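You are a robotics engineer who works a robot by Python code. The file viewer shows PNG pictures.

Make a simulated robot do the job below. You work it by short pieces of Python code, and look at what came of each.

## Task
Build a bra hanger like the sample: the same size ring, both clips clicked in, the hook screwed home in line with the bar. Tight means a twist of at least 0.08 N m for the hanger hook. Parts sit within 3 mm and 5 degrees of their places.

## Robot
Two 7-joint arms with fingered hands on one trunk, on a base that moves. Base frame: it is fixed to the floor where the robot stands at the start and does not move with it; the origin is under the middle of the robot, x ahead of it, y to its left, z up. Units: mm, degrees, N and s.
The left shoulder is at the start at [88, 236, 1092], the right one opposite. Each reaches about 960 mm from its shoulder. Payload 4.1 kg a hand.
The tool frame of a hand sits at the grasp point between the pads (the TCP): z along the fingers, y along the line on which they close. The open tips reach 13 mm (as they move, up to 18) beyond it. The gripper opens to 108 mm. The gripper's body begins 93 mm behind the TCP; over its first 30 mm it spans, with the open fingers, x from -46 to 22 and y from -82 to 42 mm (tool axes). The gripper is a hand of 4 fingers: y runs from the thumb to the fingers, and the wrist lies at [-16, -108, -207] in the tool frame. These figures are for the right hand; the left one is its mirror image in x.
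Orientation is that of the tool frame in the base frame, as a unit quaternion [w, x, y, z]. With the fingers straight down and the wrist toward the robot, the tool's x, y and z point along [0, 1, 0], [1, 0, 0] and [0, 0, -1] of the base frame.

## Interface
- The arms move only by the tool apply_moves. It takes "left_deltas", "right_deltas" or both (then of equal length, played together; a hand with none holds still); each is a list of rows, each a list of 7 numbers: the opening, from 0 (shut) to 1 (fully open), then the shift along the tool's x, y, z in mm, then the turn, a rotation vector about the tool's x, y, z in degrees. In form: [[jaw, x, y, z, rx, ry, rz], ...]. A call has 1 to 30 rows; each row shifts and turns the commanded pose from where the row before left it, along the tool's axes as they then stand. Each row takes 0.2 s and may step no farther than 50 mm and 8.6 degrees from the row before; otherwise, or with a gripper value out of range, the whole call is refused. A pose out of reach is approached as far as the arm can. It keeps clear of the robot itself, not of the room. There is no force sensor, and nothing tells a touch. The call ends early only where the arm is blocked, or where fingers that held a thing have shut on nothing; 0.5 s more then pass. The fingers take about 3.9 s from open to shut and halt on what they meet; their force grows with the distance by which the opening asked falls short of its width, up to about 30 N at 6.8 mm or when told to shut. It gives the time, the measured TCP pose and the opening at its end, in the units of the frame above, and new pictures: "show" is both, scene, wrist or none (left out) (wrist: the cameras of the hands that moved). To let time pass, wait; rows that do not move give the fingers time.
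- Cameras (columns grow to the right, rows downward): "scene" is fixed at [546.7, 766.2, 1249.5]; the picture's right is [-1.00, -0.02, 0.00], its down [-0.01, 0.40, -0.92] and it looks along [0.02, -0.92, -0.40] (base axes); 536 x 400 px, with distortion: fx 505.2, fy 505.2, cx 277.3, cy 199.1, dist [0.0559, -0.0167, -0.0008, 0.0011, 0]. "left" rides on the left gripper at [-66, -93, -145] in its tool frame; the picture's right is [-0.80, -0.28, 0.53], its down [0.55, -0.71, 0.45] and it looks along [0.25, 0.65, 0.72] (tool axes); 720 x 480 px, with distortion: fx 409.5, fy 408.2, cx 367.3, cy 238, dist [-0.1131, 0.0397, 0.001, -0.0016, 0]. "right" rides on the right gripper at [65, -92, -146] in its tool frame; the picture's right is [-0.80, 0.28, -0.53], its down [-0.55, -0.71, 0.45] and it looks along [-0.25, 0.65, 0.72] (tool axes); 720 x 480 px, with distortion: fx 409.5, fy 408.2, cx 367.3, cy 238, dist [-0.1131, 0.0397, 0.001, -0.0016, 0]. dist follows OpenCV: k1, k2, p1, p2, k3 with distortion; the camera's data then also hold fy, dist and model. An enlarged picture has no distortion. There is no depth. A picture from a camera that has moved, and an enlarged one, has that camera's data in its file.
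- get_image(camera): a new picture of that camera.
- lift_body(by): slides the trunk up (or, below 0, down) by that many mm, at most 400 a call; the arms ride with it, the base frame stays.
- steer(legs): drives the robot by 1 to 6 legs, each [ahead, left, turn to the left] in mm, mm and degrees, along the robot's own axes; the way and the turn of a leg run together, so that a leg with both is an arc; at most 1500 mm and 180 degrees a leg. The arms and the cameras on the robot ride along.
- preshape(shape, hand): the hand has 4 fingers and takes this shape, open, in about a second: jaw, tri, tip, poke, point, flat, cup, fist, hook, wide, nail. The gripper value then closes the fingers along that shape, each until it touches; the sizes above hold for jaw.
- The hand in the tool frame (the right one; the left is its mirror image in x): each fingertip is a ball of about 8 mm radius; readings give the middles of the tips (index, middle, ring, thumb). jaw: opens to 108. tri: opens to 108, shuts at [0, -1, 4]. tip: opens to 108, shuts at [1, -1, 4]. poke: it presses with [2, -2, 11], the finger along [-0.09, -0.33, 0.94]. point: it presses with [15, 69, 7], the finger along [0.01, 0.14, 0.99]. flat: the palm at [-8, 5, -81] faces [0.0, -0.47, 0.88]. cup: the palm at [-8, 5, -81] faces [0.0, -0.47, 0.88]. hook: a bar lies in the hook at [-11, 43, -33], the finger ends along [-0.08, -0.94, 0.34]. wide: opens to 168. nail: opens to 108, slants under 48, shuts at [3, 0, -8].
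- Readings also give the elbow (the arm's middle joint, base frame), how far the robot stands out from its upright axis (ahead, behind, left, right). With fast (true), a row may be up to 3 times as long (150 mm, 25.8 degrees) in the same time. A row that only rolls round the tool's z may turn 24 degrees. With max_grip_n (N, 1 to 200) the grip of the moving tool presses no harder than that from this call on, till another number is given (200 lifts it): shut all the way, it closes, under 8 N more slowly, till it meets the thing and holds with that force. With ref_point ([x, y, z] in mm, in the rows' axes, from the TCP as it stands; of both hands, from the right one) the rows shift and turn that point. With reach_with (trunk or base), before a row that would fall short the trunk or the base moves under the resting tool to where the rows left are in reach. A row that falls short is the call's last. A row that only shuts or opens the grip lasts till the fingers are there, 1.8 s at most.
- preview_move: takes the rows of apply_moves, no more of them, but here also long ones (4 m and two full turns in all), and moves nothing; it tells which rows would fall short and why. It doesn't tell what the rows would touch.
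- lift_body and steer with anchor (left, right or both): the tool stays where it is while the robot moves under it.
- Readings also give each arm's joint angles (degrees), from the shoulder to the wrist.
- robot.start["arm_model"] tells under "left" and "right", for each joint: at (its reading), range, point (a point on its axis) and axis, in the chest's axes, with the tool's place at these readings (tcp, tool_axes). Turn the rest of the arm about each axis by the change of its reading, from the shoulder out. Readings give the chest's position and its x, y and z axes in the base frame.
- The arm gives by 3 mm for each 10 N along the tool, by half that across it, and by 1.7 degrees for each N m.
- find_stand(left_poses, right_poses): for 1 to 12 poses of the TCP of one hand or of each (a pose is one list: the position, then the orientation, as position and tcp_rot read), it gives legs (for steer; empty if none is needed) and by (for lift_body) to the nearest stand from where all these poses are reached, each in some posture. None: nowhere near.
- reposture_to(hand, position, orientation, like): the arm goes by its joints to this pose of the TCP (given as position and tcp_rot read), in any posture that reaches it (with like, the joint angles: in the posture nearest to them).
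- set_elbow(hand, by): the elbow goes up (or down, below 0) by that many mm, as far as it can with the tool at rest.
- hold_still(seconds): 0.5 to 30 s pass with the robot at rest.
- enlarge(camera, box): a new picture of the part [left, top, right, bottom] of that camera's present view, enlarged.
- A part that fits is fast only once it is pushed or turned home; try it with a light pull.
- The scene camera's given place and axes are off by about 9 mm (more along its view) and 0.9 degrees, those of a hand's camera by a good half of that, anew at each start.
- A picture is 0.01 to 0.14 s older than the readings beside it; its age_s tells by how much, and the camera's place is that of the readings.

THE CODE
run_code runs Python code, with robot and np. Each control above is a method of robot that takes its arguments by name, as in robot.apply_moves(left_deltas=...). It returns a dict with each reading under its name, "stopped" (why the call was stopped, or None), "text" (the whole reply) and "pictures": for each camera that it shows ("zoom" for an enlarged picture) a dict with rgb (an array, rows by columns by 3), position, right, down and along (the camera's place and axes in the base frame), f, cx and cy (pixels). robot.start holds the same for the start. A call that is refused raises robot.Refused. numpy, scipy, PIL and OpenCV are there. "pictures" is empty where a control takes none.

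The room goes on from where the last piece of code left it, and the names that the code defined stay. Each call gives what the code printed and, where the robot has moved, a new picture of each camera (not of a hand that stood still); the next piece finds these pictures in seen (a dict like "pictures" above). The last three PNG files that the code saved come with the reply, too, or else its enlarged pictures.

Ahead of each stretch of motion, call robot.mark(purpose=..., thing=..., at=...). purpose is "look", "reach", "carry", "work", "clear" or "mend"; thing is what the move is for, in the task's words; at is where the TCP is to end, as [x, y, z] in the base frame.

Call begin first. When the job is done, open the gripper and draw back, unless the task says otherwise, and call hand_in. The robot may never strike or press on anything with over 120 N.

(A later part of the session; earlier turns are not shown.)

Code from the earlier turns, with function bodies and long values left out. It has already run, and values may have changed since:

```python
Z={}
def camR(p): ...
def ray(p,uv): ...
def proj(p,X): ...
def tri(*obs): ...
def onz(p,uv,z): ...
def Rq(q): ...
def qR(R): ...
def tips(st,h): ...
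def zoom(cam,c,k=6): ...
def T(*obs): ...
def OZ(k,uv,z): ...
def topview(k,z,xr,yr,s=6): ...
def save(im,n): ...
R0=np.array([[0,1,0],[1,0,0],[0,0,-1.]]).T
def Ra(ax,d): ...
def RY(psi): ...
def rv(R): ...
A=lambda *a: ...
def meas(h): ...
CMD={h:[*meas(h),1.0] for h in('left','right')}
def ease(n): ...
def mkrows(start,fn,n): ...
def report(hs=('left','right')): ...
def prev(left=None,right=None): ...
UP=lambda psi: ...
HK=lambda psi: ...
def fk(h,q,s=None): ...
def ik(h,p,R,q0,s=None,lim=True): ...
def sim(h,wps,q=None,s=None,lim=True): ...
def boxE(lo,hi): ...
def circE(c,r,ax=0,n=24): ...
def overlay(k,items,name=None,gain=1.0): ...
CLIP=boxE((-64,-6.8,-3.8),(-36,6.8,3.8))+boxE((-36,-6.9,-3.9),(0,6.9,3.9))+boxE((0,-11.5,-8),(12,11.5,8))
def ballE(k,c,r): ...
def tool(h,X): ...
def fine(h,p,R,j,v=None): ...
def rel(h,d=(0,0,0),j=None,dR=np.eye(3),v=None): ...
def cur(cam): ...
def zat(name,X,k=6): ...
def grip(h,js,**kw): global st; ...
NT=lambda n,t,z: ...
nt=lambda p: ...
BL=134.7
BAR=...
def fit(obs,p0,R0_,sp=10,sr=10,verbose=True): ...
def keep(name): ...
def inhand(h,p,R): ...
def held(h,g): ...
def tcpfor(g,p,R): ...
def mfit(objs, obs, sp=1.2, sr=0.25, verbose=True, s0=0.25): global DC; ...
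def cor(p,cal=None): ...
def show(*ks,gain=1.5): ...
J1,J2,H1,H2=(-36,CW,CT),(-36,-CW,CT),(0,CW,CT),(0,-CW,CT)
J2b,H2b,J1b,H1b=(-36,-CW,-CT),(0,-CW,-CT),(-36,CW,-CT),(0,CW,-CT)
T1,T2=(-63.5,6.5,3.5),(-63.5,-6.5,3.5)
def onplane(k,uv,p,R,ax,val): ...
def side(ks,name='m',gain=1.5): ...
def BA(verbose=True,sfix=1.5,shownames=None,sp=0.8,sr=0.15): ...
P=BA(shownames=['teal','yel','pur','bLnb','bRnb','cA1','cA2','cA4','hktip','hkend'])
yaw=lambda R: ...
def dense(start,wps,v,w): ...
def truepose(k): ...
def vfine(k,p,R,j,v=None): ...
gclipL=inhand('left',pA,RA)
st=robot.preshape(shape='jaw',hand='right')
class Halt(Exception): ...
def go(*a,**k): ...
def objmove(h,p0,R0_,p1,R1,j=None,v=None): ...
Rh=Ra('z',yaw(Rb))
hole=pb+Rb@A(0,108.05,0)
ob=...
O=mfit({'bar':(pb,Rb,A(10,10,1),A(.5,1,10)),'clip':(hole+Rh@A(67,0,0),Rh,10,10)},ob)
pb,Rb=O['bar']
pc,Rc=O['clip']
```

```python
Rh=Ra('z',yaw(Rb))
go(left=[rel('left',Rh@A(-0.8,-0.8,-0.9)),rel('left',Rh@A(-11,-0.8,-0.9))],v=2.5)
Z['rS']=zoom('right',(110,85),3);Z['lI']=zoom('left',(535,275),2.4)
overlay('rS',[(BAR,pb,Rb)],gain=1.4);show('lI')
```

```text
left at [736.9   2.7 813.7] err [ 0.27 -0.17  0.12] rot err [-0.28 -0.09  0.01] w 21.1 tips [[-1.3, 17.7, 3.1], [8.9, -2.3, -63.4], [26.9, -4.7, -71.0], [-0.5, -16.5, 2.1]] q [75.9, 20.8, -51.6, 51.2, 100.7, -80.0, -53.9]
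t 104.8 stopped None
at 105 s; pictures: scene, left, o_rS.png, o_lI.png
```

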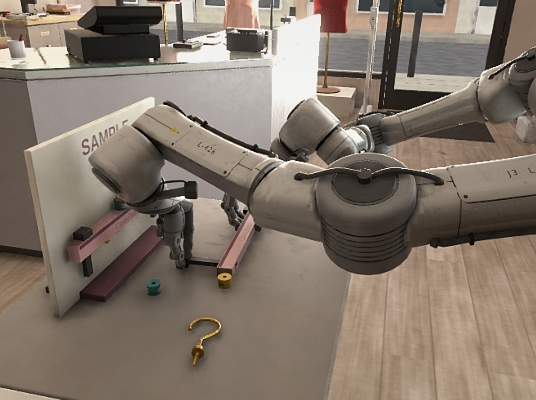

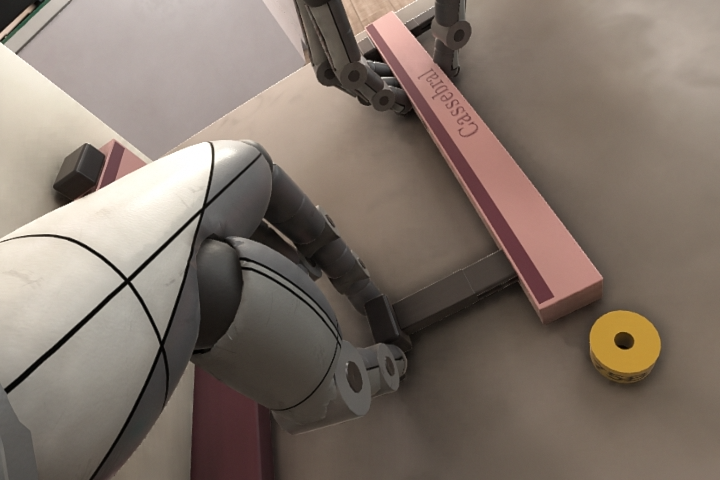

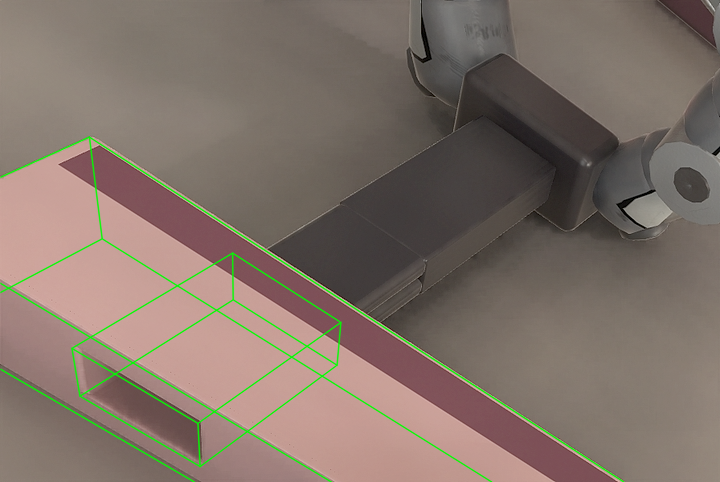

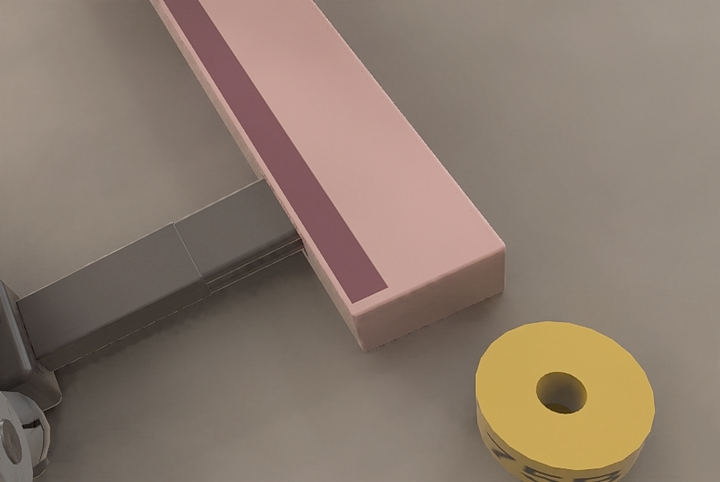

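```python
robot.mark(purpose='work',thing='clip',at=[float(x) for x in CMD['left'][0]+Rh@A(-53.5,0,0)])
go(left=[rel('left',Rh@A(-53.5,0.4,0))],v=7)
Z['rT']=zoom('right',(100,110),3);Z['lJ']=zoom('left',(460,320),2.4);Z['sv']=zoom('scene',(235,262),6);show('rT','lJ','sv')
ix=pb+Rb@A(21,114.7,0.7);th=pb+Rb@A(-34,125,0.7);m=(ix+th)/2
R=Ra('z',yaw(Rb)-8.6)@Ra('x',-12)@R0;tc=m-R@A(0.7,0,3.5);print(tc,tc+R@A(-66,-93,-145),Z['rT']['position'])
o=prev(left=[rel('left',(0,0,28)),(tc+A(0,0,26),R,.5),(tc,R,.5)])
```

```text
left at [684.9  10.6 812.7] err [ 1.24  0.22 -0.88] rot err [-0.28 -0.09  0.01] w 21.3 tips [[-1.3, 17.7, 3.1], [8.9, -2.3, -63.4], [26.9, -4.7, -71.0], [-0.5, -16.5, 2.1]] q [69.4, 29.0, -52.0, 74.0, 98.8, -76.8, -41.7]
t 107.9 stopped None
[664.79  23.38 813.55] [565.88  16.35 969.1 ] [552.4 -56.6 958.5]
every row is in reach
left fingertips at the last pose, as now bent (base frame): [[681.0, 16.0, 811.0], [668.0, 45.0, 873.0], [672.0, 64.0, 877.0], [649.0, 27.0, 811.0]]
at 108 s; pictures: scene, left, o_rT.png, o_lJ.png, o_sv.png
```

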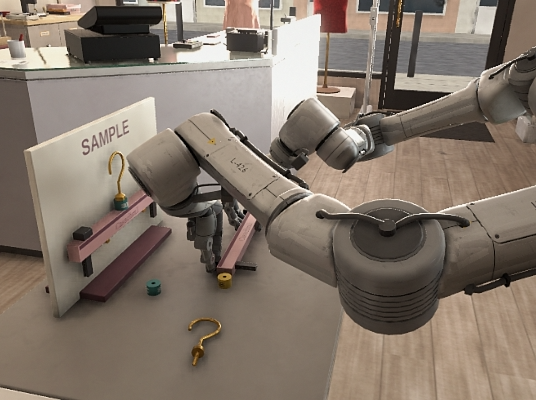

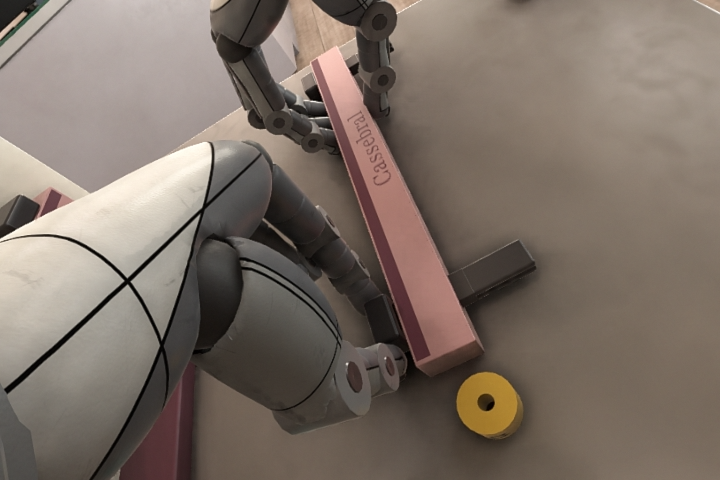

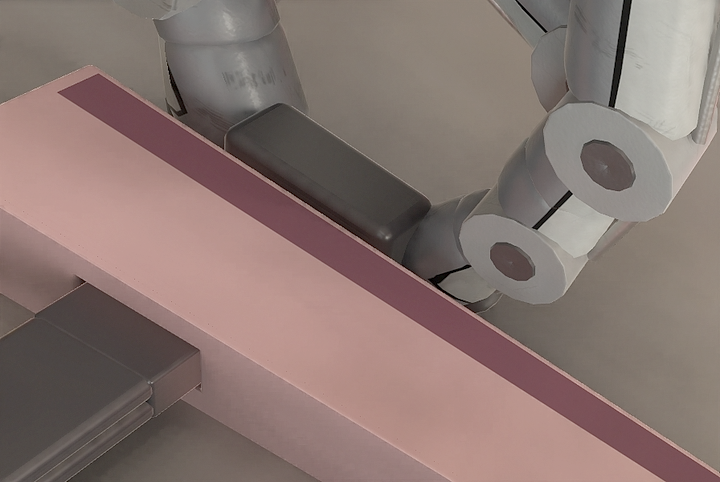

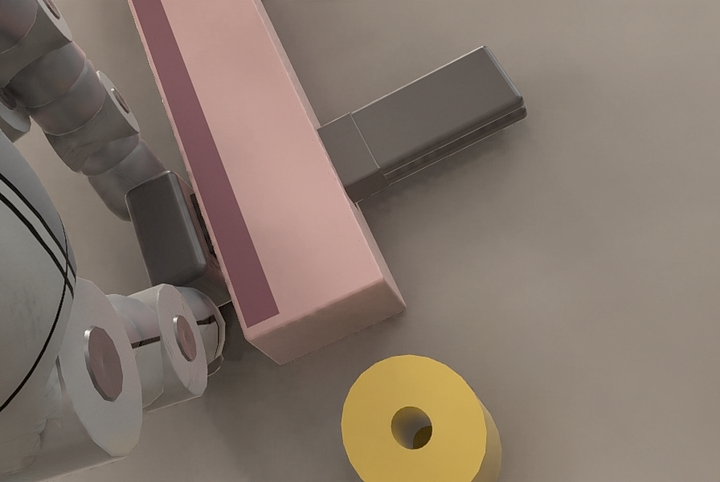

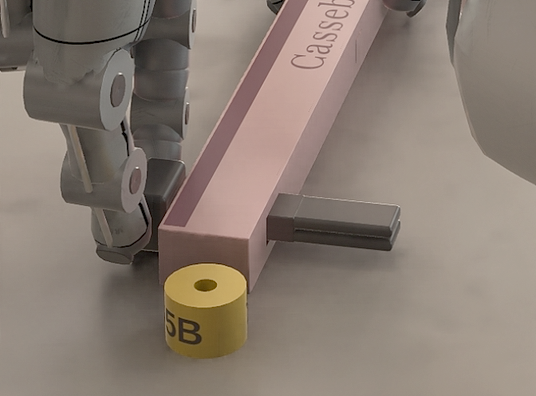

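```python
ob=[('bar','lJ',(245,339),(0,BL,9)),('bar','lJ',(386,277),(-26,BL,9)),('bar','lJ',(406,308),(-26,BL,-9)),('bar','lJ',(279,366),(0,BL,-9)),('bar','lJ',(128,0),(0,BL,9),(0,0,9)),
('bar','rT',(91,64),(0,BL,9)),('bar','rT',(719,473),(0,BL,9),(0,0,9)),
('bar','sv',(158,228),(0,BL,9)),('bar','sv',(248,239),(-26,BL,9)),('bar','sv',(249,295),(-26,BL,-9)),(None,'sv',(205.5,285),P['yel']),(None,'lJ',(412,428),P['yel'])]
O=mfit({'bar':(pb,Rb,A(3,3,.5),A(.3,.5,1))},ob);pb,Rb=O['bar']
ix=pb+Rb@A(21.5,114.7,0.7);th=pb+Rb@A(-34,125,0.7);m=(ix+th)/2
R=Ra('z',yaw(Rb)-8.6)@Ra('x',-10)@R0;tc=m-R@A(0.7,0,3.5)
grip('left',[0.33])
robot.mark(purpose='work',thing='clip',at=[float(x) for x in tc])
go(left=[rel('left',(0,0,24),v=12),(tc+A(0,0,26),R,.52),(tc+A(0,0,-0.8),R,.52,9)],w=8)
Z['rU']=zoom('right',(100,95),3);Z['lK']=zoom('left',(385,330),3.2);Z['sw']=zoom('scene',(232,262),6);show('rU','lK','sw');print((tips(st,'left')-pb)@Rb)
```

```text
bar p [655.8  -96.47 809.3 ] nt [662.49  21.99 809.3 ] ypr [-7.71 -0.37 -0.01] sd [0.66 0.34 0.42 0.19 0.35 0.26]
left [ 0.44  0.62  0.09 -0.04  0.11 -0.  ]
right [ 0.18 -0.42 -0.05  0.06  0.02  0.02]
scene [ 0.03 -0.07 -0.01  0.    0.   -0.  ]
res [ 0.11  0.07 -0.3   0.05  0.22  0.11 -0.06 -0.19 -0.01 -0.   -0.    0.02 -0.17  0.    0.2  -0.02  0.03 -0.01 -0.05  0.    0.04 -0.01]
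left at [684.9  10.5 812.7] err [ 1.24  0.12 -0.88] rot err [-0.28 -0.09  0.01] w 38.4 tips [[-0.4, 26.5, 3.8], [9.1, -3.5, -51.2], [27.3, -7.9, -59.8], [2.0, -26.1, 3.2]] q [69.4, 29.0, -52.0, 74.0, 98.8, -76.7, -41.6]
t 109.4 stopped None
left at [666.7  22.6 814. ] err [ 1.05 -0.45  1.29] rot err [-0.01 -0.11  0.08] w 56.6 tips [[-0.2, 35.9, 4.1], [8.7, -4.5, -50.8], [27.3, -7.9, -59.8], [2.4, -36.3, 2.5]] q [56.9, 37.3, -58.1, 109.0, 40.8, -72.6, 64.6]
t 113.1 stopped None
[[ 30.21 113.24   0.59]
 [ -6.8  137.31  53.28]
 [ -7.19 157.48  58.92]
 [-40.77 126.75   2.04]]
at 113 s; pictures: scene, left, o_rU.png, o_lK.png, o_sw.png
```

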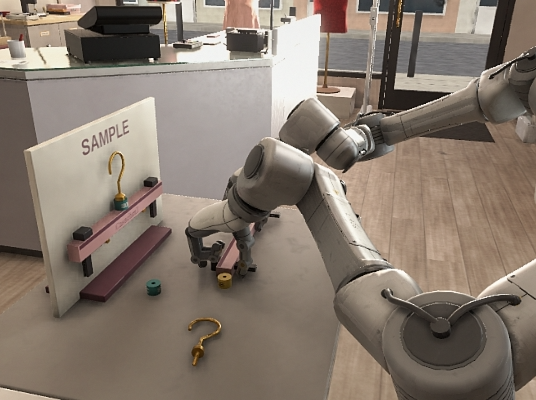

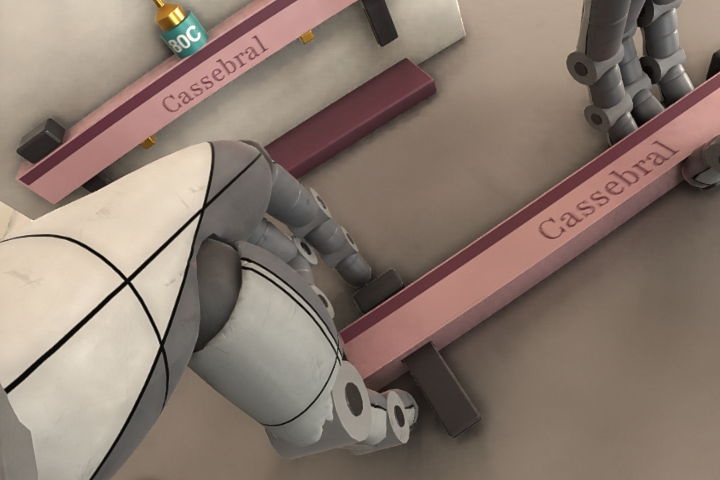

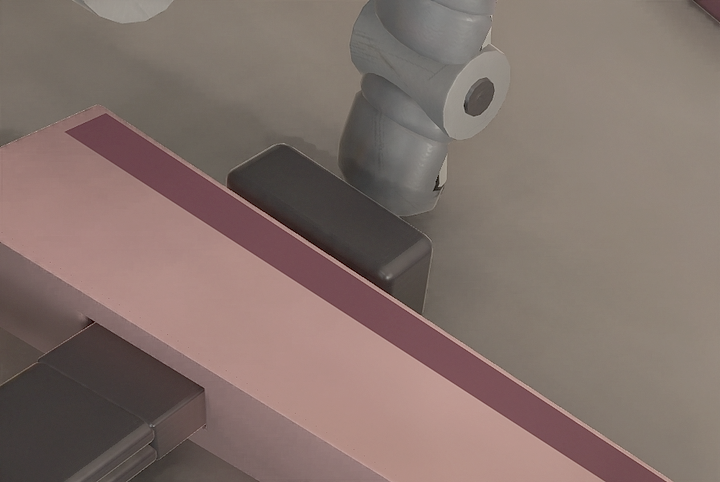

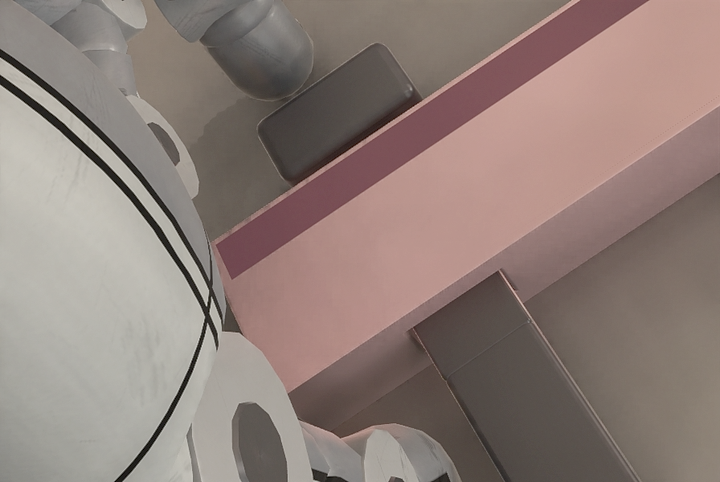

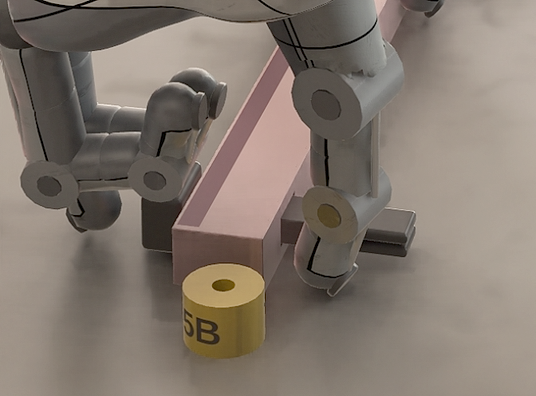

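```python
grip('left',[0.46,0.41,0.0])
Z['rV']=zoom('right',(100,95),3);Z['lL']=zoom('left',(385,330),3.2);Z['sx']=zoom('scene',(232,262),6);show('rV','lL','sx')
```

```text
left at [666.7  22.7 813.8] err [ 1.05 -0.35  1.09] rot err [-0.01 -0.11  0.08] w 33.3 tips [[-1.2, 22.9, 2.9], [8.8, -2.2, -64.0], [26.8, -3.8, -71.0], [1.7, -26.2, 2.3]] q [56.9, 37.4, -58.1, 109.0, 40.7, -72.6, 64.7]
t 119.6 stopped None
at 120 s; pictures: scene, left, o_rV.png, o_lL.png, o_sx.png
```

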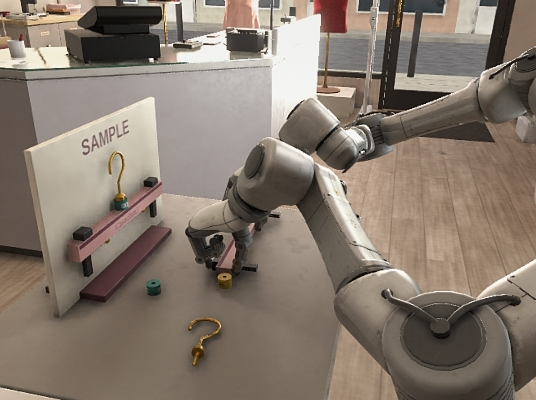

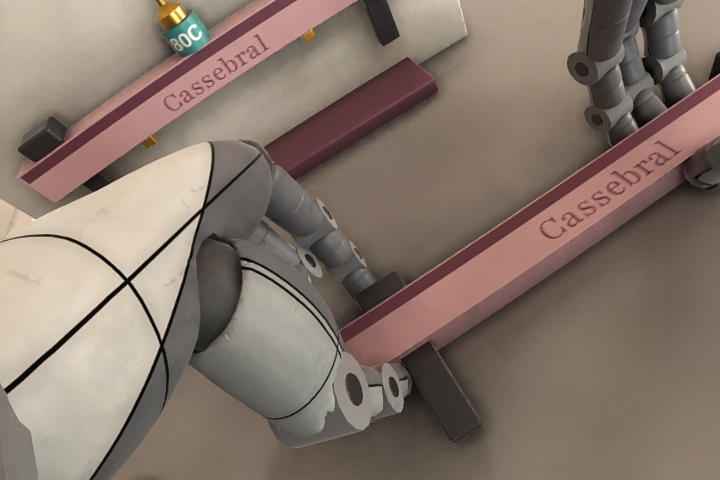

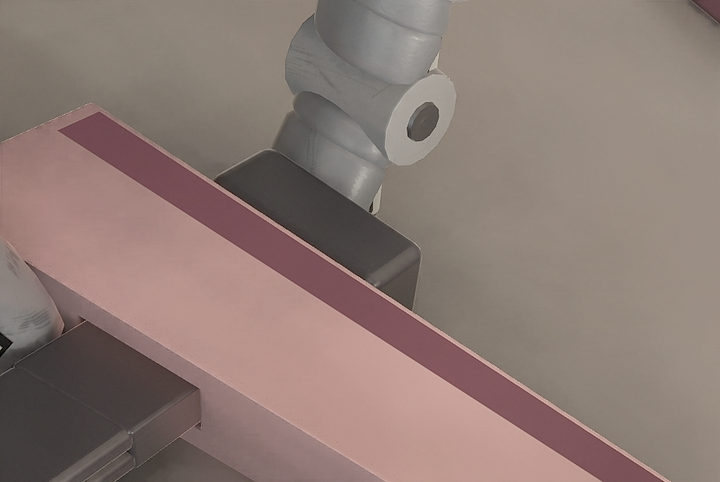

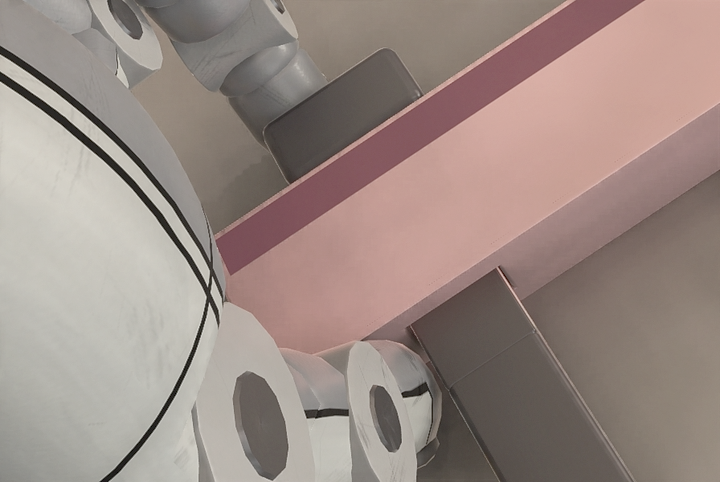

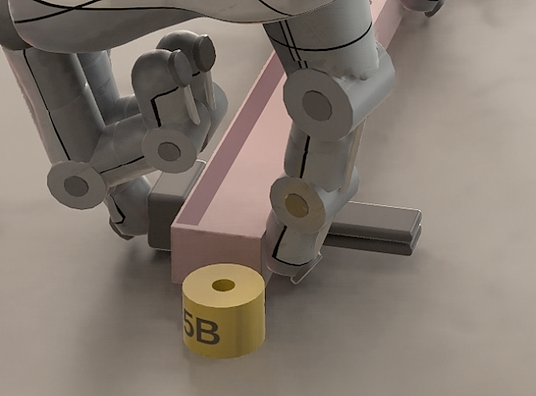

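```python
ob=[('bar','lL',(567,0),(0,BL,9),(0,0,9)),('bar','lL',(214,233),(0,BL,9),(0,0,9)),('bar','lL',(719,101),(-26,BL,9),(-26,0,9)),('bar','lL',(362,339),(-26,BL,9),(-26,0,9)),('bar','lL',(719,170),(-26,BL,-9),(-26,0,-9)),
('bar','rV',(92,101),(0,BL,9)),('bar','rV',(670,481),(0,BL,9),(0,0,9)),
('bar','sx',(171,226),(0,BL,9)),('bar','sx',(261,236),(-26,BL,9)),(None,'sx',(223.5,285),P['yel']),
('clip','lL',(535,330),J2),('clip','lL',(450,388),J1),('clip','rV',(132,432),J2),('clip','rV',(14,364),J1),('clip','sx',(411,233),T1),('clip','sx',(422,210),T2)]
O=mfit({'bar':(pb,Rb,A(3,3,.5),A(.3,.5,1)),'clip':(pb+Rb@A(0,108,0),Rb,A(3,3,.5),A(.5,.5,1))},ob);pb,Rb=O['bar'];pc,Rc=O['clip'];print('seam',(pc+Rc@A(-36,0,0)-pb)@Rb)
print([onplane('lL',uv,pb,Rb,2,3.9) for uv in[(535,330),(450,388),(498,266),(410,327)]])
ix=pb+Rb@A(8,86,0.5);th=pb+Rb@A(-72,106.5,0.5);m=(ix+th)/2
R=Ra('z',yaw(Rb)-11.3)@Ra('x',-14)@R0;tc=m-R@A(1.5,-0.3,3.4);print(tc,tc+R@A(-66,-93,-145))
e=vfine('lL',tc+Rb@A(1.5,0,0),R,0.9,10);s=CMD['left'][0];mid=s+Rb@A(((e[0]-s)@Rb)[0],0,0)
W=[(mid,CMD['left'][1],0.9),e,(e[0]-Rb@A(1.5,0,0),e[1],0.68)];print(e[0]);o=prev(left=W)
```

```text
bar p [656.01 -97.06 809.28] nt [662.8   21.45 809.28] ypr [-8.21 -0.12  0.04] sd [0.63 0.7  0.43 0.2  0.39 0.26]
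clip p [671.56   9.57 809.32] nt [659.1  129.15 809.32] ypr [-7.78 -0.5   0.01] sd [0.3  0.84 0.41 0.47 0.4  0.65]
left [ 0.08 -0.22 -0.79  0.02  0.04  0.05]
right [ 0.39 -0.38 -0.16  0.05  0.07  0.09]
scene [-0.   -0.02  0.05  0.   -0.   -0.  ]
res [ 0.14 -0.04 -0.1   0.17 -0.05  0.08 -0.08  0.04 -0.03 -0.05  0.25  0.22 -0.   -0.07  0.2   0.01 -0.13  0.08 -0.16  0.02  0.08  0.08  0.06 -0.02 -0.28 -0.08]
seam [-35.83 107.49  -0.27]
[array([-35.79, 100.85,   3.9 ]), array([-36.02, 114.11,   3.9 ]), array([-25.75, 100.46,   3.9 ]), array([-26.1, 114.8,   3.9])]
[638.15   2.07 813.44] [540.81   5.83 970.1 ]
[639.04   2.49 811.69]
every row is in reach
left fingertips at the last pose, as now bent (base frame): [[659.0, -7.0, 808.0], [644.0, 26.0, 871.0], [649.0, 44.0, 874.0], [615.0, 12.0, 809.0]]
at 123 s; pictures: scene
```

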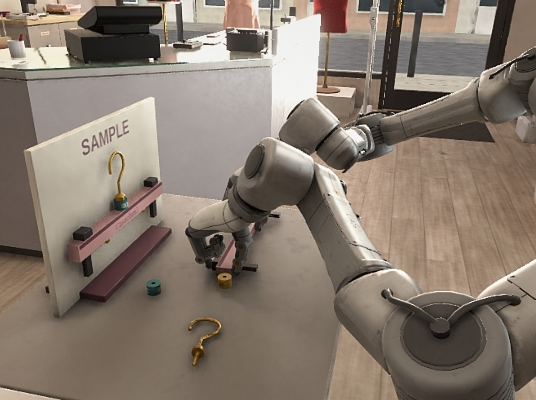

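```python
robot.mark(purpose='work',thing='clip',at=[float(x) for x in tc])
grip('left',[0.5],max_grip_n=3)
d=Rb@A(0,-0.8,0.3)
go(left=[(mid,CMD['left'][1],0.9),(e[0]+d,e[1],0.9,10),(e[0]+d-Rb@A(1.5,0,0),e[1],0.68)])
grip('left',[0.0],max_grip_n=3)
Z['rW']=zoom('right',(100,110),3);Z['lM']=zoom('left',(365,330),2.6);Z['sy']=zoom('scene',(242,262),6);show('rW','lM','sy')
```

```text
left at [666.7  22.6 814.1] err [ 1.05 -0.45  1.39] rot err [-0.01 -0.11  0.08] w 56.4 tips [[0.1, 33.4, 3.4], [8.7, -4.4, -50.9], [26.6, -7.2, -59.6], [2.7, -35.7, 2.7]] q [56.9, 37.4, -58.1, 109.0, 40.8, -72.6, 64.6]
t 124.7 stopped None
left at [637.4   1.8 813.8] err [-0.04 -0.11  1.81] rot err [ 0.32  0.04 -0.18] w 74.3 tips [[0.1, 43.0, 4.5], [9.2, -4.1, -57.5], [26.8, -6.9, -65.6], [5.3, -45.1, 2.8]] q [55.8, 37.4, -58.0, 112.5, 42.4, -70.7, 65.3]
t 129.9 stopped None
left at [637.3   1.9 813.9] err [-0.14 -0.01  1.91] rot err [ 0.32  0.04 -0.18] w 67.6 tips [[0.3, 39.5, 4.8], [9.2, -4.1, -57.5], [26.8, -6.9, -65.6], [5.0, -42.9, 3.4]] q [55.8, 37.4, -58.0, 112.5, 42.3, -70.7, 65.3]
t 130.6 stopped None
at 131 s; pictures: scene, left, o_rW.png, o_lM.png, o_sy.png
```

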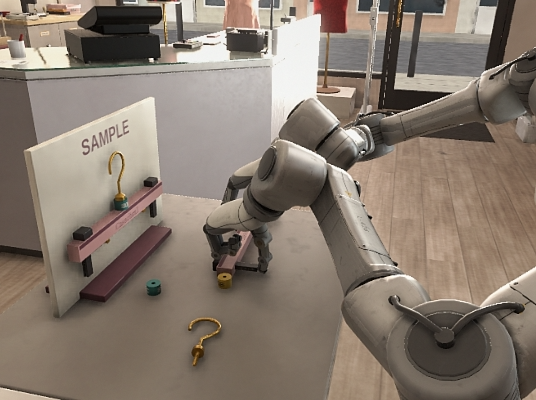

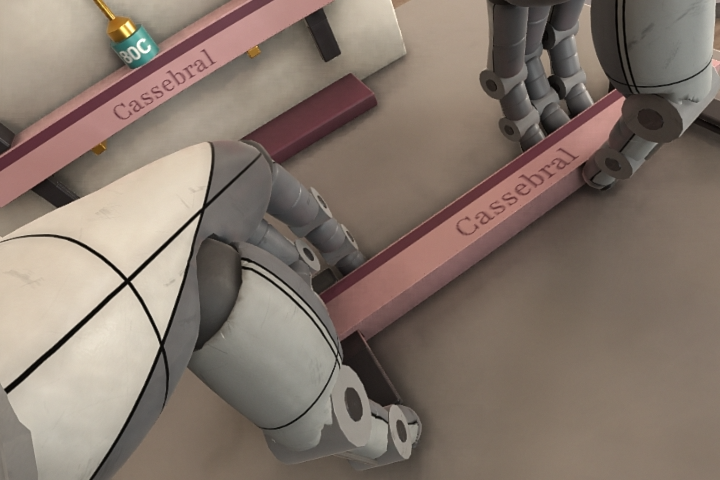

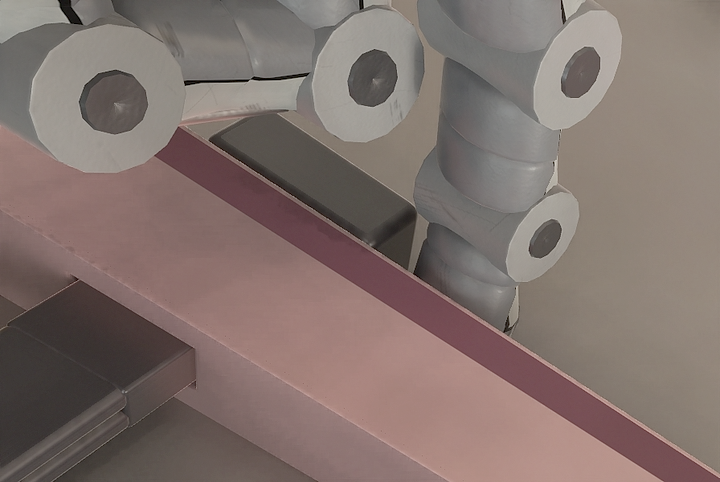

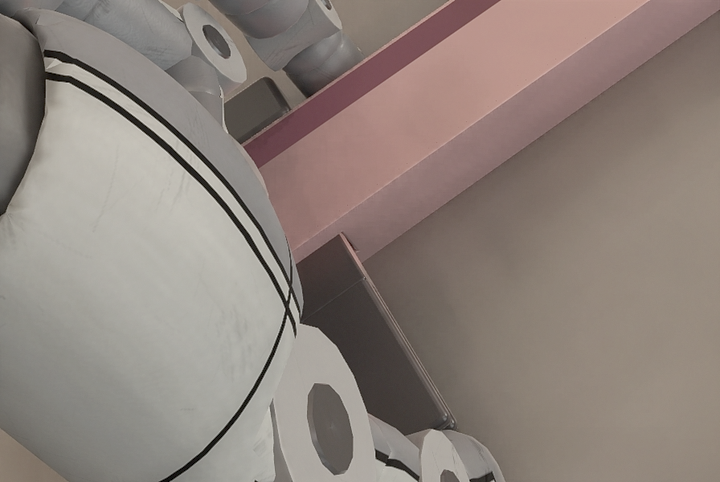

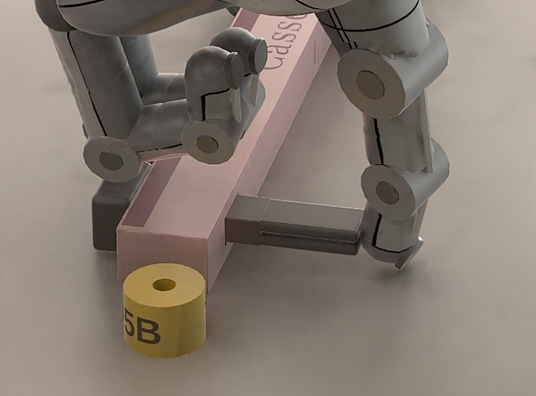

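```python
s2=dict(st);s2['chest position']=list(np.array(st['chest position'])+A(0,0,170))
H=A(625,-20,1000)
qR_=sim('right',[(H+A(0,-43,-13),UP(0)),(H+A(7,-43,-13),UP(10))],s=s2)
print(fk('right',qR_,s2)[2])
sim('left',[(A(764,89,985),RY(-40)),(H+A(0,0,14),RY(-40)),(A(668,215,810),Ra('x',42)@R0),(H+A(0,0,40),HK(0)),(H+A(0,0,40),HK(45)),(H+A(0,0,40),HK(60)),(H+A(0,0,40),HK(-45)),(H+A(0,0,40),HK(-90)),(H+A(0,0,40),HK(-110)),(H+A(0,0,100),RY(-90)),(H+A(0,0,100),RY(0)),(H+A(0,0,100),RY(30)),(H+A(0,0,100),RY(-60)),(H+A(0,0,100),RY(-150)),(H+A(0,0,100),RY(-180))],s=s2)
```

```text
[625. -63. 987.] [ 37.  30. -77.  84. -87. -87. 122.] err 0.0 elbow [ 315. -377.  984.] wrist [418. -79. 879.]
[632. -63. 987.] [ 38.  34. -78.  84. -90. -80. 132.] err 0.0 elbow [ 319. -402. 1001.] wrist [ 431. -115.  879.]
[[  69.7  -165.6  1252.02]
 [  83.04 -237.88 1256.36]
 [ 150.55 -295.34 1183.37]
 [ 318.74 -402.15 1001.32]
 [ 378.02 -334.98  937.03]
 [ 431.03 -114.93  878.86]
 [ 474.31 -107.31  911.95]]
[764.  89. 985.] [ 64.  38. -56.  86.  62. -60.  17.] err 0.0 elbow [ 426.  385. 1155.] wrist [ 692.  171. 1192.]
[ 625.  -20. 1014.] [ 62.  34. -59. 112.  48. -75.  44.] err 0.0 elbow [ 426.  368. 1134.] wrist [ 553.   62. 1221.]
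[668. 215. 810.] [ 48.  30. -76.  87.   6. -95.  58.] err 0.0 elbow [ 373.  364. 1037.] wrist [560.  89. 975.]
[ 625.  -20. 1040.] [ 46.  41. -53. 119.  31. -54. 100.] err 0.0 elbow [ 357.  431. 1069.] wrist [ 517.  146. 1165.]
[ 625.  -20. 1040.] [  46.   22.  -61.  119.   -4. -101.  136.] err 0.0 elbow [ 374.  319. 1019.] wrist [ 431.   21. 1165.]
[ 625.  -20. 1040.] [  49.   15.  -62.  113.   -9. -114.  143.] err 0.0 elbow [ 383.  269. 1017.] wrist [ 427.  -31. 1165.]
[ 625.  -20. 1040.] [ 57.  37. -43.  93. 101. -59.  22.] err 0.0 elbow [ 407.  396. 1119.] wrist [ 666.  174. 1165.]
[ 625.  -20. 1040.] [  78.   12.  -40.   34.  114. -107.  -31.] err 0.1 elbow [ 468.  199. 1201.] wrist [ 791.   88. 1165.]
[ 625.  -20. 1040.] [  87.    7.  -59.   22.  125. -115.  -49.] err 31.8 elbow [ 464.  144. 1238.] wrist [ 784.   39. 1177.]
[ 625.  -20. 1100.] [ 78.  39. -56.  98.  99. -68. -19.] err 0.0 elbow [ 450.  368. 1245.] wrist [ 641.   88. 1307.]
[ 625.  -20. 1100.] [  76.   31.  -62.  114.   47. -101.   88.] err 0.0 elbow [ 461.  320. 1211.] wrist [ 517.   -4. 1307.]
[ 625.  -20. 1100.] [  83.   26.  -68.  107.   55. -115.  118.] err 0.0 elbow [ 473.  273. 1245.] wrist [ 523.  -60. 1307.]
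[ 625.  -20. 1100.] [ 78.  43. -63. 110.  75. -63.  24.] err 0.0 elbow [ 442.  390. 1252.] wrist [ 585.   82. 1307.]
[ 625.  -20. 1100.] [  86.   23.  -56.   65.  119. -103.  -84.] err 0.0 elbow [ 475.  250. 1269.] wrist [ 727.   20. 1307.]
[ 625.  -20. 1100.] [  95.   16.  -70.   52.  125. -115. -116.] err 0.1 elbow [ 471.  185. 1309.] wrist [ 733.  -36. 1307.]
at 131 s; pictures: none, as the robot has not moved
```

```python
def azi(k,uv,c,r=11):
    o,d=ray(cor(Z[k]),uv);o2=o[:2]-c[:2];a=d[:2]@d[:2];b=o2@d[:2];cc=o2@o2-r*r;t=(-b-np.sqrt(b*b-a*cc))/a;X=o+t*d-c
    return np.degrees(np.arctan2(X[1],X[0]))%360,X[2]
for k,uv,top in[('l4',(205,412),(152,356)),('r3',(141,163),(174,105.5)),('lb',(278,440),(190.5,372)),('rx',(560,195),(613,168))]:
    print(k,azi(k,uv,OZ(k,top,816.3)))
c=A(836.6,0,917.2);overlay('l5',[(circE((0,0,0),11,2)+circE((0,0,-16),11,2),c,np.eye(3))])
print(azi('l5',(319,88),c),azi('s10',(304,335),c),'front is',180-10.4)
Z['lN']=zoom('left',(130,45),5);show('lN')
```

```text
l4 (np.float64(187.9386798351214), np.float64(-7.72746839078502))
r3 (np.float64(189.62101019822265), np.float64(-7.6985218095312575))
lb (np.float64(197.37474219570126), np.float64(-9.225791885372928))
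rx (np.float64(192.40525339447026), np.float64(-7.674136678303057))
(np.float64(165.63169561361417), np.float64(-7.432919506177086)) (np.float64(171.19263631327004), np.float64(-8.97811131304104)) front is 169.6
at 131 s; pictures: o_l5.png, o_lN.png
```

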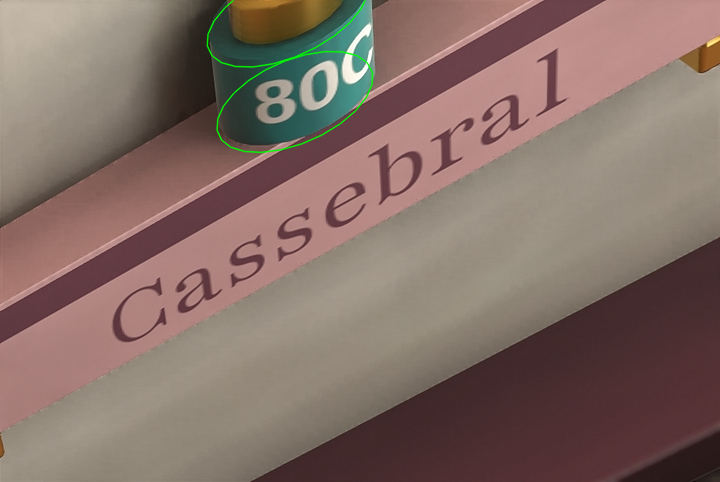

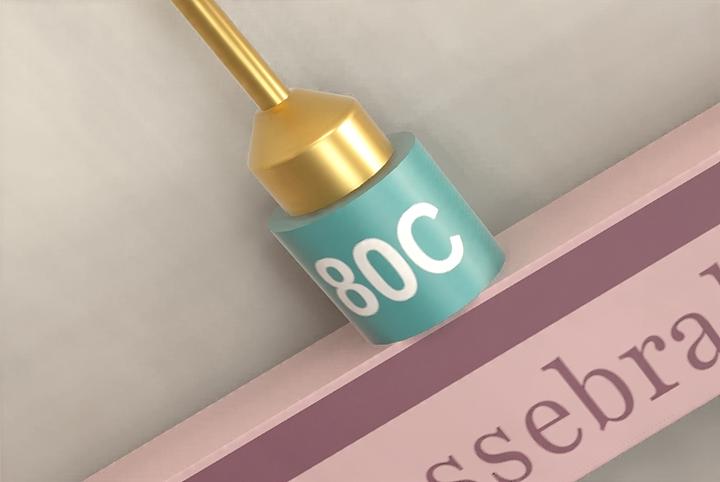

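```python
RING=circE((0,0,0),11,2)+circE((0,0,16),11,2)+circE((0,0,16),3.1,2)
pr=A(P['teal'][0],P['teal'][1],800.3);RRh=RY(-28.5)
robot.mark(purpose='reach',thing='size ring',at=[float(pr[0]),float(pr[1]),813.5])
grip('left',[0.78])
go(left=[rel('left',(0,0,25),v=12),(pr+A(-8,-3,40),RRh,0.42),(pr+A(0,0,31),RRh,0.38)])
zat('lO',pr+A(0,0,14),3.5);zat('sz',pr+A(0,0,20),6)
for k in('lO','sz'):overlay(k,[(RING,pr,np.eye(3))]+[ballE(k,tips(st,'left')[i],7.5) for i in(0,3)],gain=1.3)
```

```text
left at [637.5   1.3 813.1] err [ 0.06 -0.61  1.11] rot err [ 0.41  0.12 -0.13] w 83.8 tips [[-0.4, 49.1, 4.2], [9.0, -4.0, -50.3], [27.4, -8.3, -59.8], [6.2, -51.9, 2.5]] q [55.8, 37.4, -58.1, 112.4, 42.4, -70.7, 65.3]
t 131.9 stopped None
left at [765.4  88.3 831.1] err [ 1.13 -0.73 -0.2 ] rot err [ 0.14  0.22 -0.01] w 42.5 tips [[-0.4, 26.1, 4.2], [9.0, -4.0, -50.3], [27.4, -8.3, -59.8], [2.7, -30.1, 3.0]] q [65.4, 39.5, -59.0, 90.6, 54.7, -63.6, 35.2]
t 135.4 stopped None
at 135 s; pictures: scene, left, o_lO.png, o_sz.png
```

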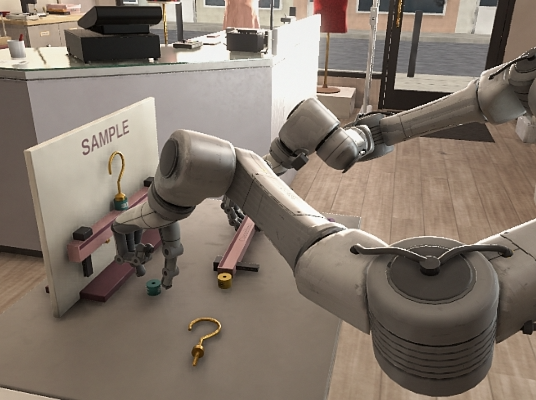

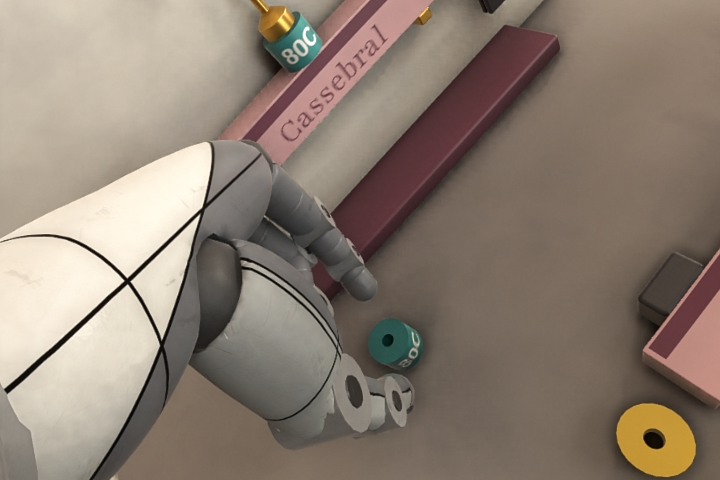

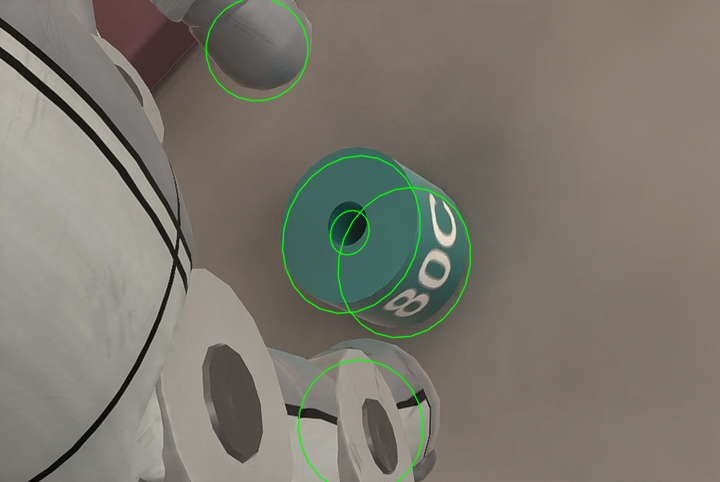

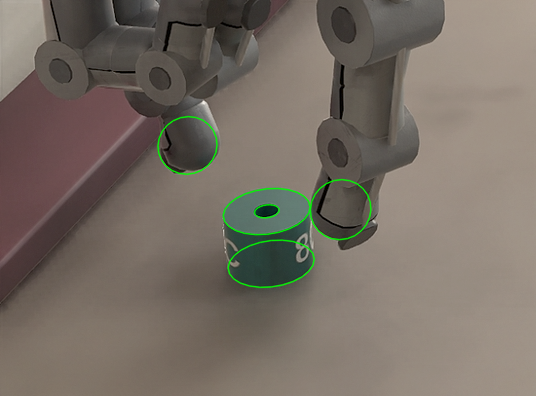

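```python
tc=pr+A(0,0,13.0)+RRh@A(0.3,0,0)
go(left=[(tc-A(0.5,-0.3,0.3),RRh,0.36)],v=8)
grip('left',[0.30,0.25,0.0],max_grip_n=8)
zat('lP',pr+A(0,0,14),4.5);zat('sA',pr+A(0,0,20),6)
for k in('lP','sA'):overlay(k,[(RING,pr,np.eye(3))],gain=1.3)
```

```text
left at [764.1  90.1 813. ] err [0.19 0.5  0.  ] rot err [ 0.04  0.16 -0.01] w 39.4 tips [[0.4, 27.4, 3.4], [9.0, -4.0, -50.3], [27.4, -8.3, -59.8], [2.0, -27.3, 3.0]] q [64.5, 39.0, -60.3, 89.4, 53.7, -61.5, 35.1]
t 136.7 stopped None
left at [764.3  90.5 812.9] err [ 0.39  0.9  -0.1 ] rot err [ 0.2   0.12 -0.01] w 20.8 tips [[-1.2, 16.5, 3.7], [9.2, -3.7, -62.3], [27.0, -6.6, -70.2], [-0.2, -17.9, 3.3]] q [64.5, 39.0, -60.3, 89.3, 53.7, -61.5, 35.1]
t 138.2 stopped None
at 138 s; pictures: scene, left, o_lP.png, o_sA.png
```

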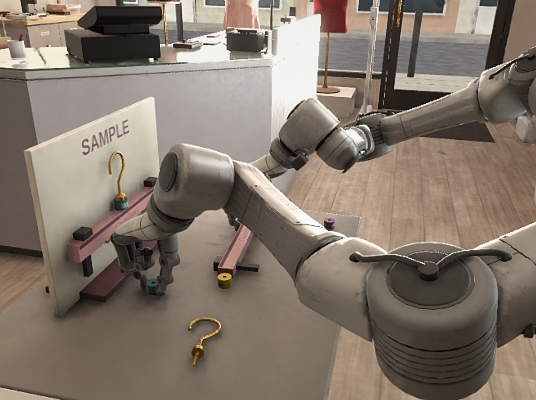

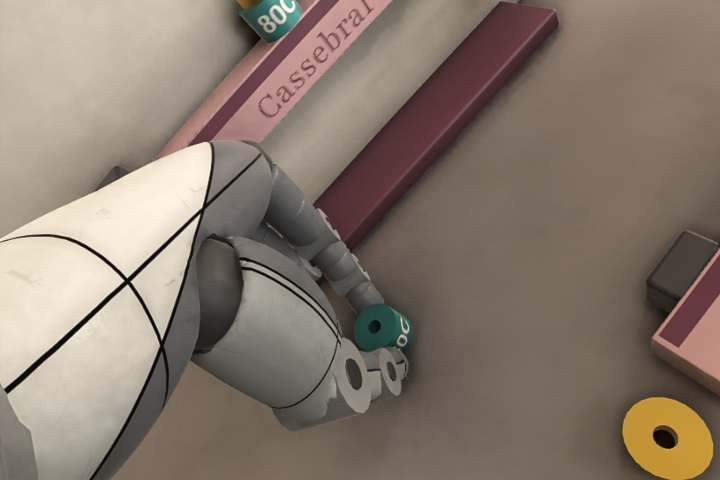

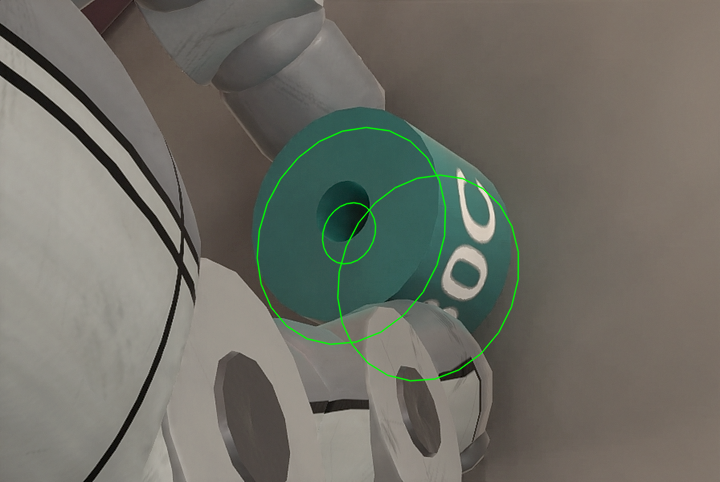

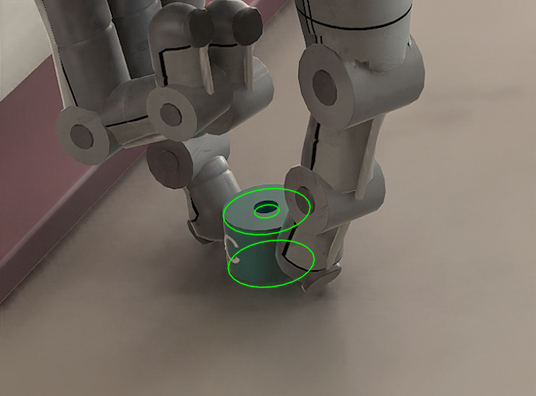

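```python
gring=inhand('left',pr,np.eye(3));gbarR=inhand('right',pb,Rb);print(gring,gbarR)
robot.mark(purpose='carry',thing='bar',at=[625,-63,987])
c0=np.array(st['chest position']);st=robot.lift_body(by=170);print(st['text'])
for h in CMD: CMD[h][0]=CMD[h][0]+A(0,0,170)
report()
RU=Ra('y',-90)
pR,RR=tcpfor(gbarR,H,RU);print(pR,RR)
o=prev(right=[(pR,RR,0)],left=[(H+A(12,14,48),RY(-40),0)])
```

```text
(array([-1.33,  0.72, 12.59]), array([[ 0.48,  0.88,  0.  ],
       [ 0.88, -0.48, -0.  ],
       [-0.  ,  0.  , -1.  ]])) (array([40.27, 15.51,  2.76]), array([[ 0.01,  1.  ,  0.  ],
       [ 1.  , -0.01,  0.  ],
       [ 0.  ,  0.  , -1.  ]]))
time_s: 140.9
left_position: [767.2, 88.5, 980.8]
left_tcp_rot: [-0.002, 0.859, 0.511, -0.001]
left_width: 18.9
left_shape: tip
left_fingertips: [[-1.2, 16.5, 3.7], [9.3, -3.7, -59.6], [26.9, -6.1, -66.4], [-0.2, -17.9, 3.3]]
left_joint angles: [64.6, 39.1, -60.6, 89.4, 53.8, -61.3, 35.4]
left_elbow: [424.9, 388.6, 1162.3]
right_position: [635.0, -135.6, 981.0]
right_tcp_rot: [-0.001, 0.758, 0.652, 0.001]
right_width: 25.4
right_shape: jaw
right_fingertips: [[9.2, 19.4, 2.3], [-8.6, 20.2, 2.6], [-26.1, 21.1, -0.2], [0.0, -16.9, 1.9]]
right_joint angles: [49.2, 40.2, -52.9, 119.2, 28.7, -98.8, 78.3]
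right_elbow: [373.5, -422.7, 1085.3]
trunk travel left (down, up): [-759.0, 181.0]
robot x, y, heading: [-5.8, 0.4, -0.3]
stands out: [823.0, 289.0, 466.0, 500.0]
chest position: [6.5, 0.5, 1251.5]
chest axes: [[1.0, 0.0, -0.0052], [0.0, 1.0, 0.0001], [0.0052, -0.0001, 1.0]]
left at [767.2  88.5 980.8] err [ 3.29 -1.1  -2.2 ] rot err [ 0.14  0.22 -0.01] w 18.9 tips [[-1.2, 16.5, 3.7], [9.3, -3.7, -59.6], [26.9, -6.1, -66.4], [-0.2, -17.9, 3.3]] q [64.6, 39.1, -60.6, 89.4, 53.8, -61.3, 35.4]
right at [ 635.  -135.6  981. ] err [-0.08  0.25 -1.42] rot err [0.04 0.15 0.08] w 25.4 tips [[9.2, 19.4, 2.3], [-8.6, 20.2, 2.6], [-26.1, 21.1, -0.2], [0.0, -16.9, 1.9]] q [49.2, 40.2, -52.9, 119.2, 28.7, -98.8, 78.3]
t 140.9 stopped None
[622.42 -60.19 984.27] [[-0.   -0.    1.  ]
 [ 1.   -0.01  0.  ]
 [ 0.01  1.    0.  ]]
every row is in reach
left fingertips at the last pose, as now bent (base frame): [[650.0, -18.0, 1044.0], [643.0, 3.0, 1107.0], [651.0, 17.0, 1115.0], [625.0, 5.0, 1045.0]]
right fingertips at the last pose, as now bent (base frame): [[625.0, -51.0, 1003.0], [625.0, -69.0, 1004.0], [622.0, -87.0, 1005.0], [623.0, -60.0, 967.0]]
at 141 s; pictures: scene, right, left
```

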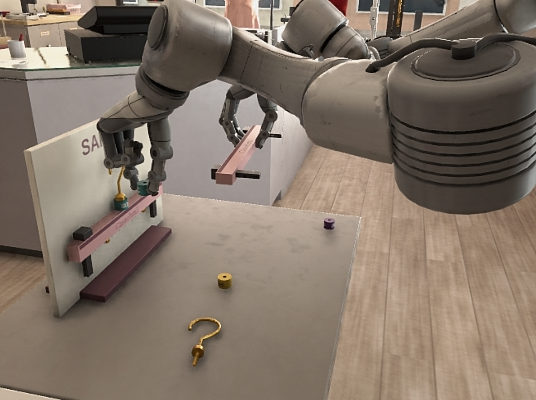

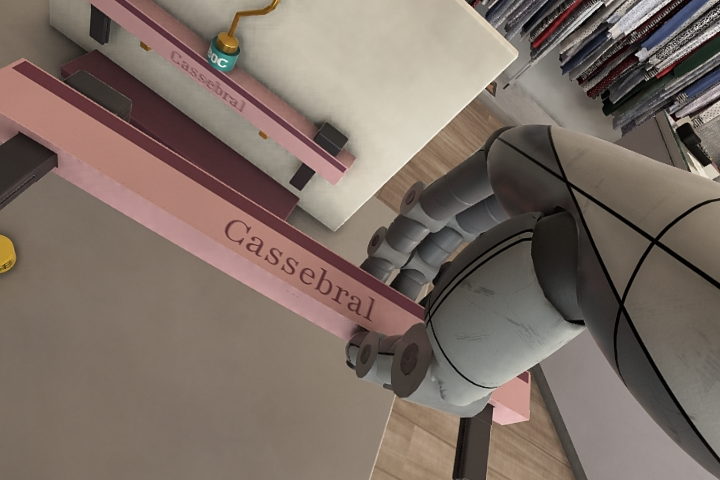

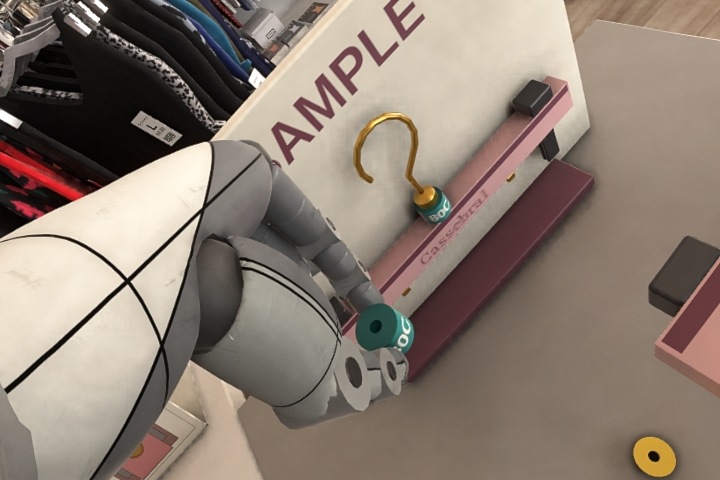

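```python
H=A(625,-20,1008);pR,RR=tcpfor(gbarR,H,RU)
robot.mark(purpose='carry',thing='size ring',at=[float(H[0]),float(H[1]),float(H[2]+13)])
go(right=[(pR,RR,0)],left=[(A(735,65,1045),RY(-32),0),(H+A(10,14,44),RY(-40),0)],w=5.5,v=20)
```

```text
left at [ 636.6   -6.9 1052.8] err [ 1.6 -0.9  0.8] rot err [ 0.26 -0.01 -0.2 ] w 17.2 tips [[-1.2, 16.5, 3.7], [9.3, -3.7, -59.6], [26.9, -6.1, -66.4], [0.9, -18.3, 2.6]] q [67.4, 38.9, -59.4, 113.4, 53.9, -73.5, 44.8]
right at [621.4 -60.9 993.5] err [-1.02 -0.71  1.23] rot err [-0.25  0.16 -0.05] w 25.5 tips [[9.2, 19.4, 2.3], [-8.6, 20.2, 2.6], [-26.1, 21.1, -0.2], [0.0, -16.9, 1.9]] q [40.6, 30.8, -83.6, 86.3, -82.9, -92.0, 120.6]
t 145.8 stopped None
at 146 s; pictures: scene, right, left
```

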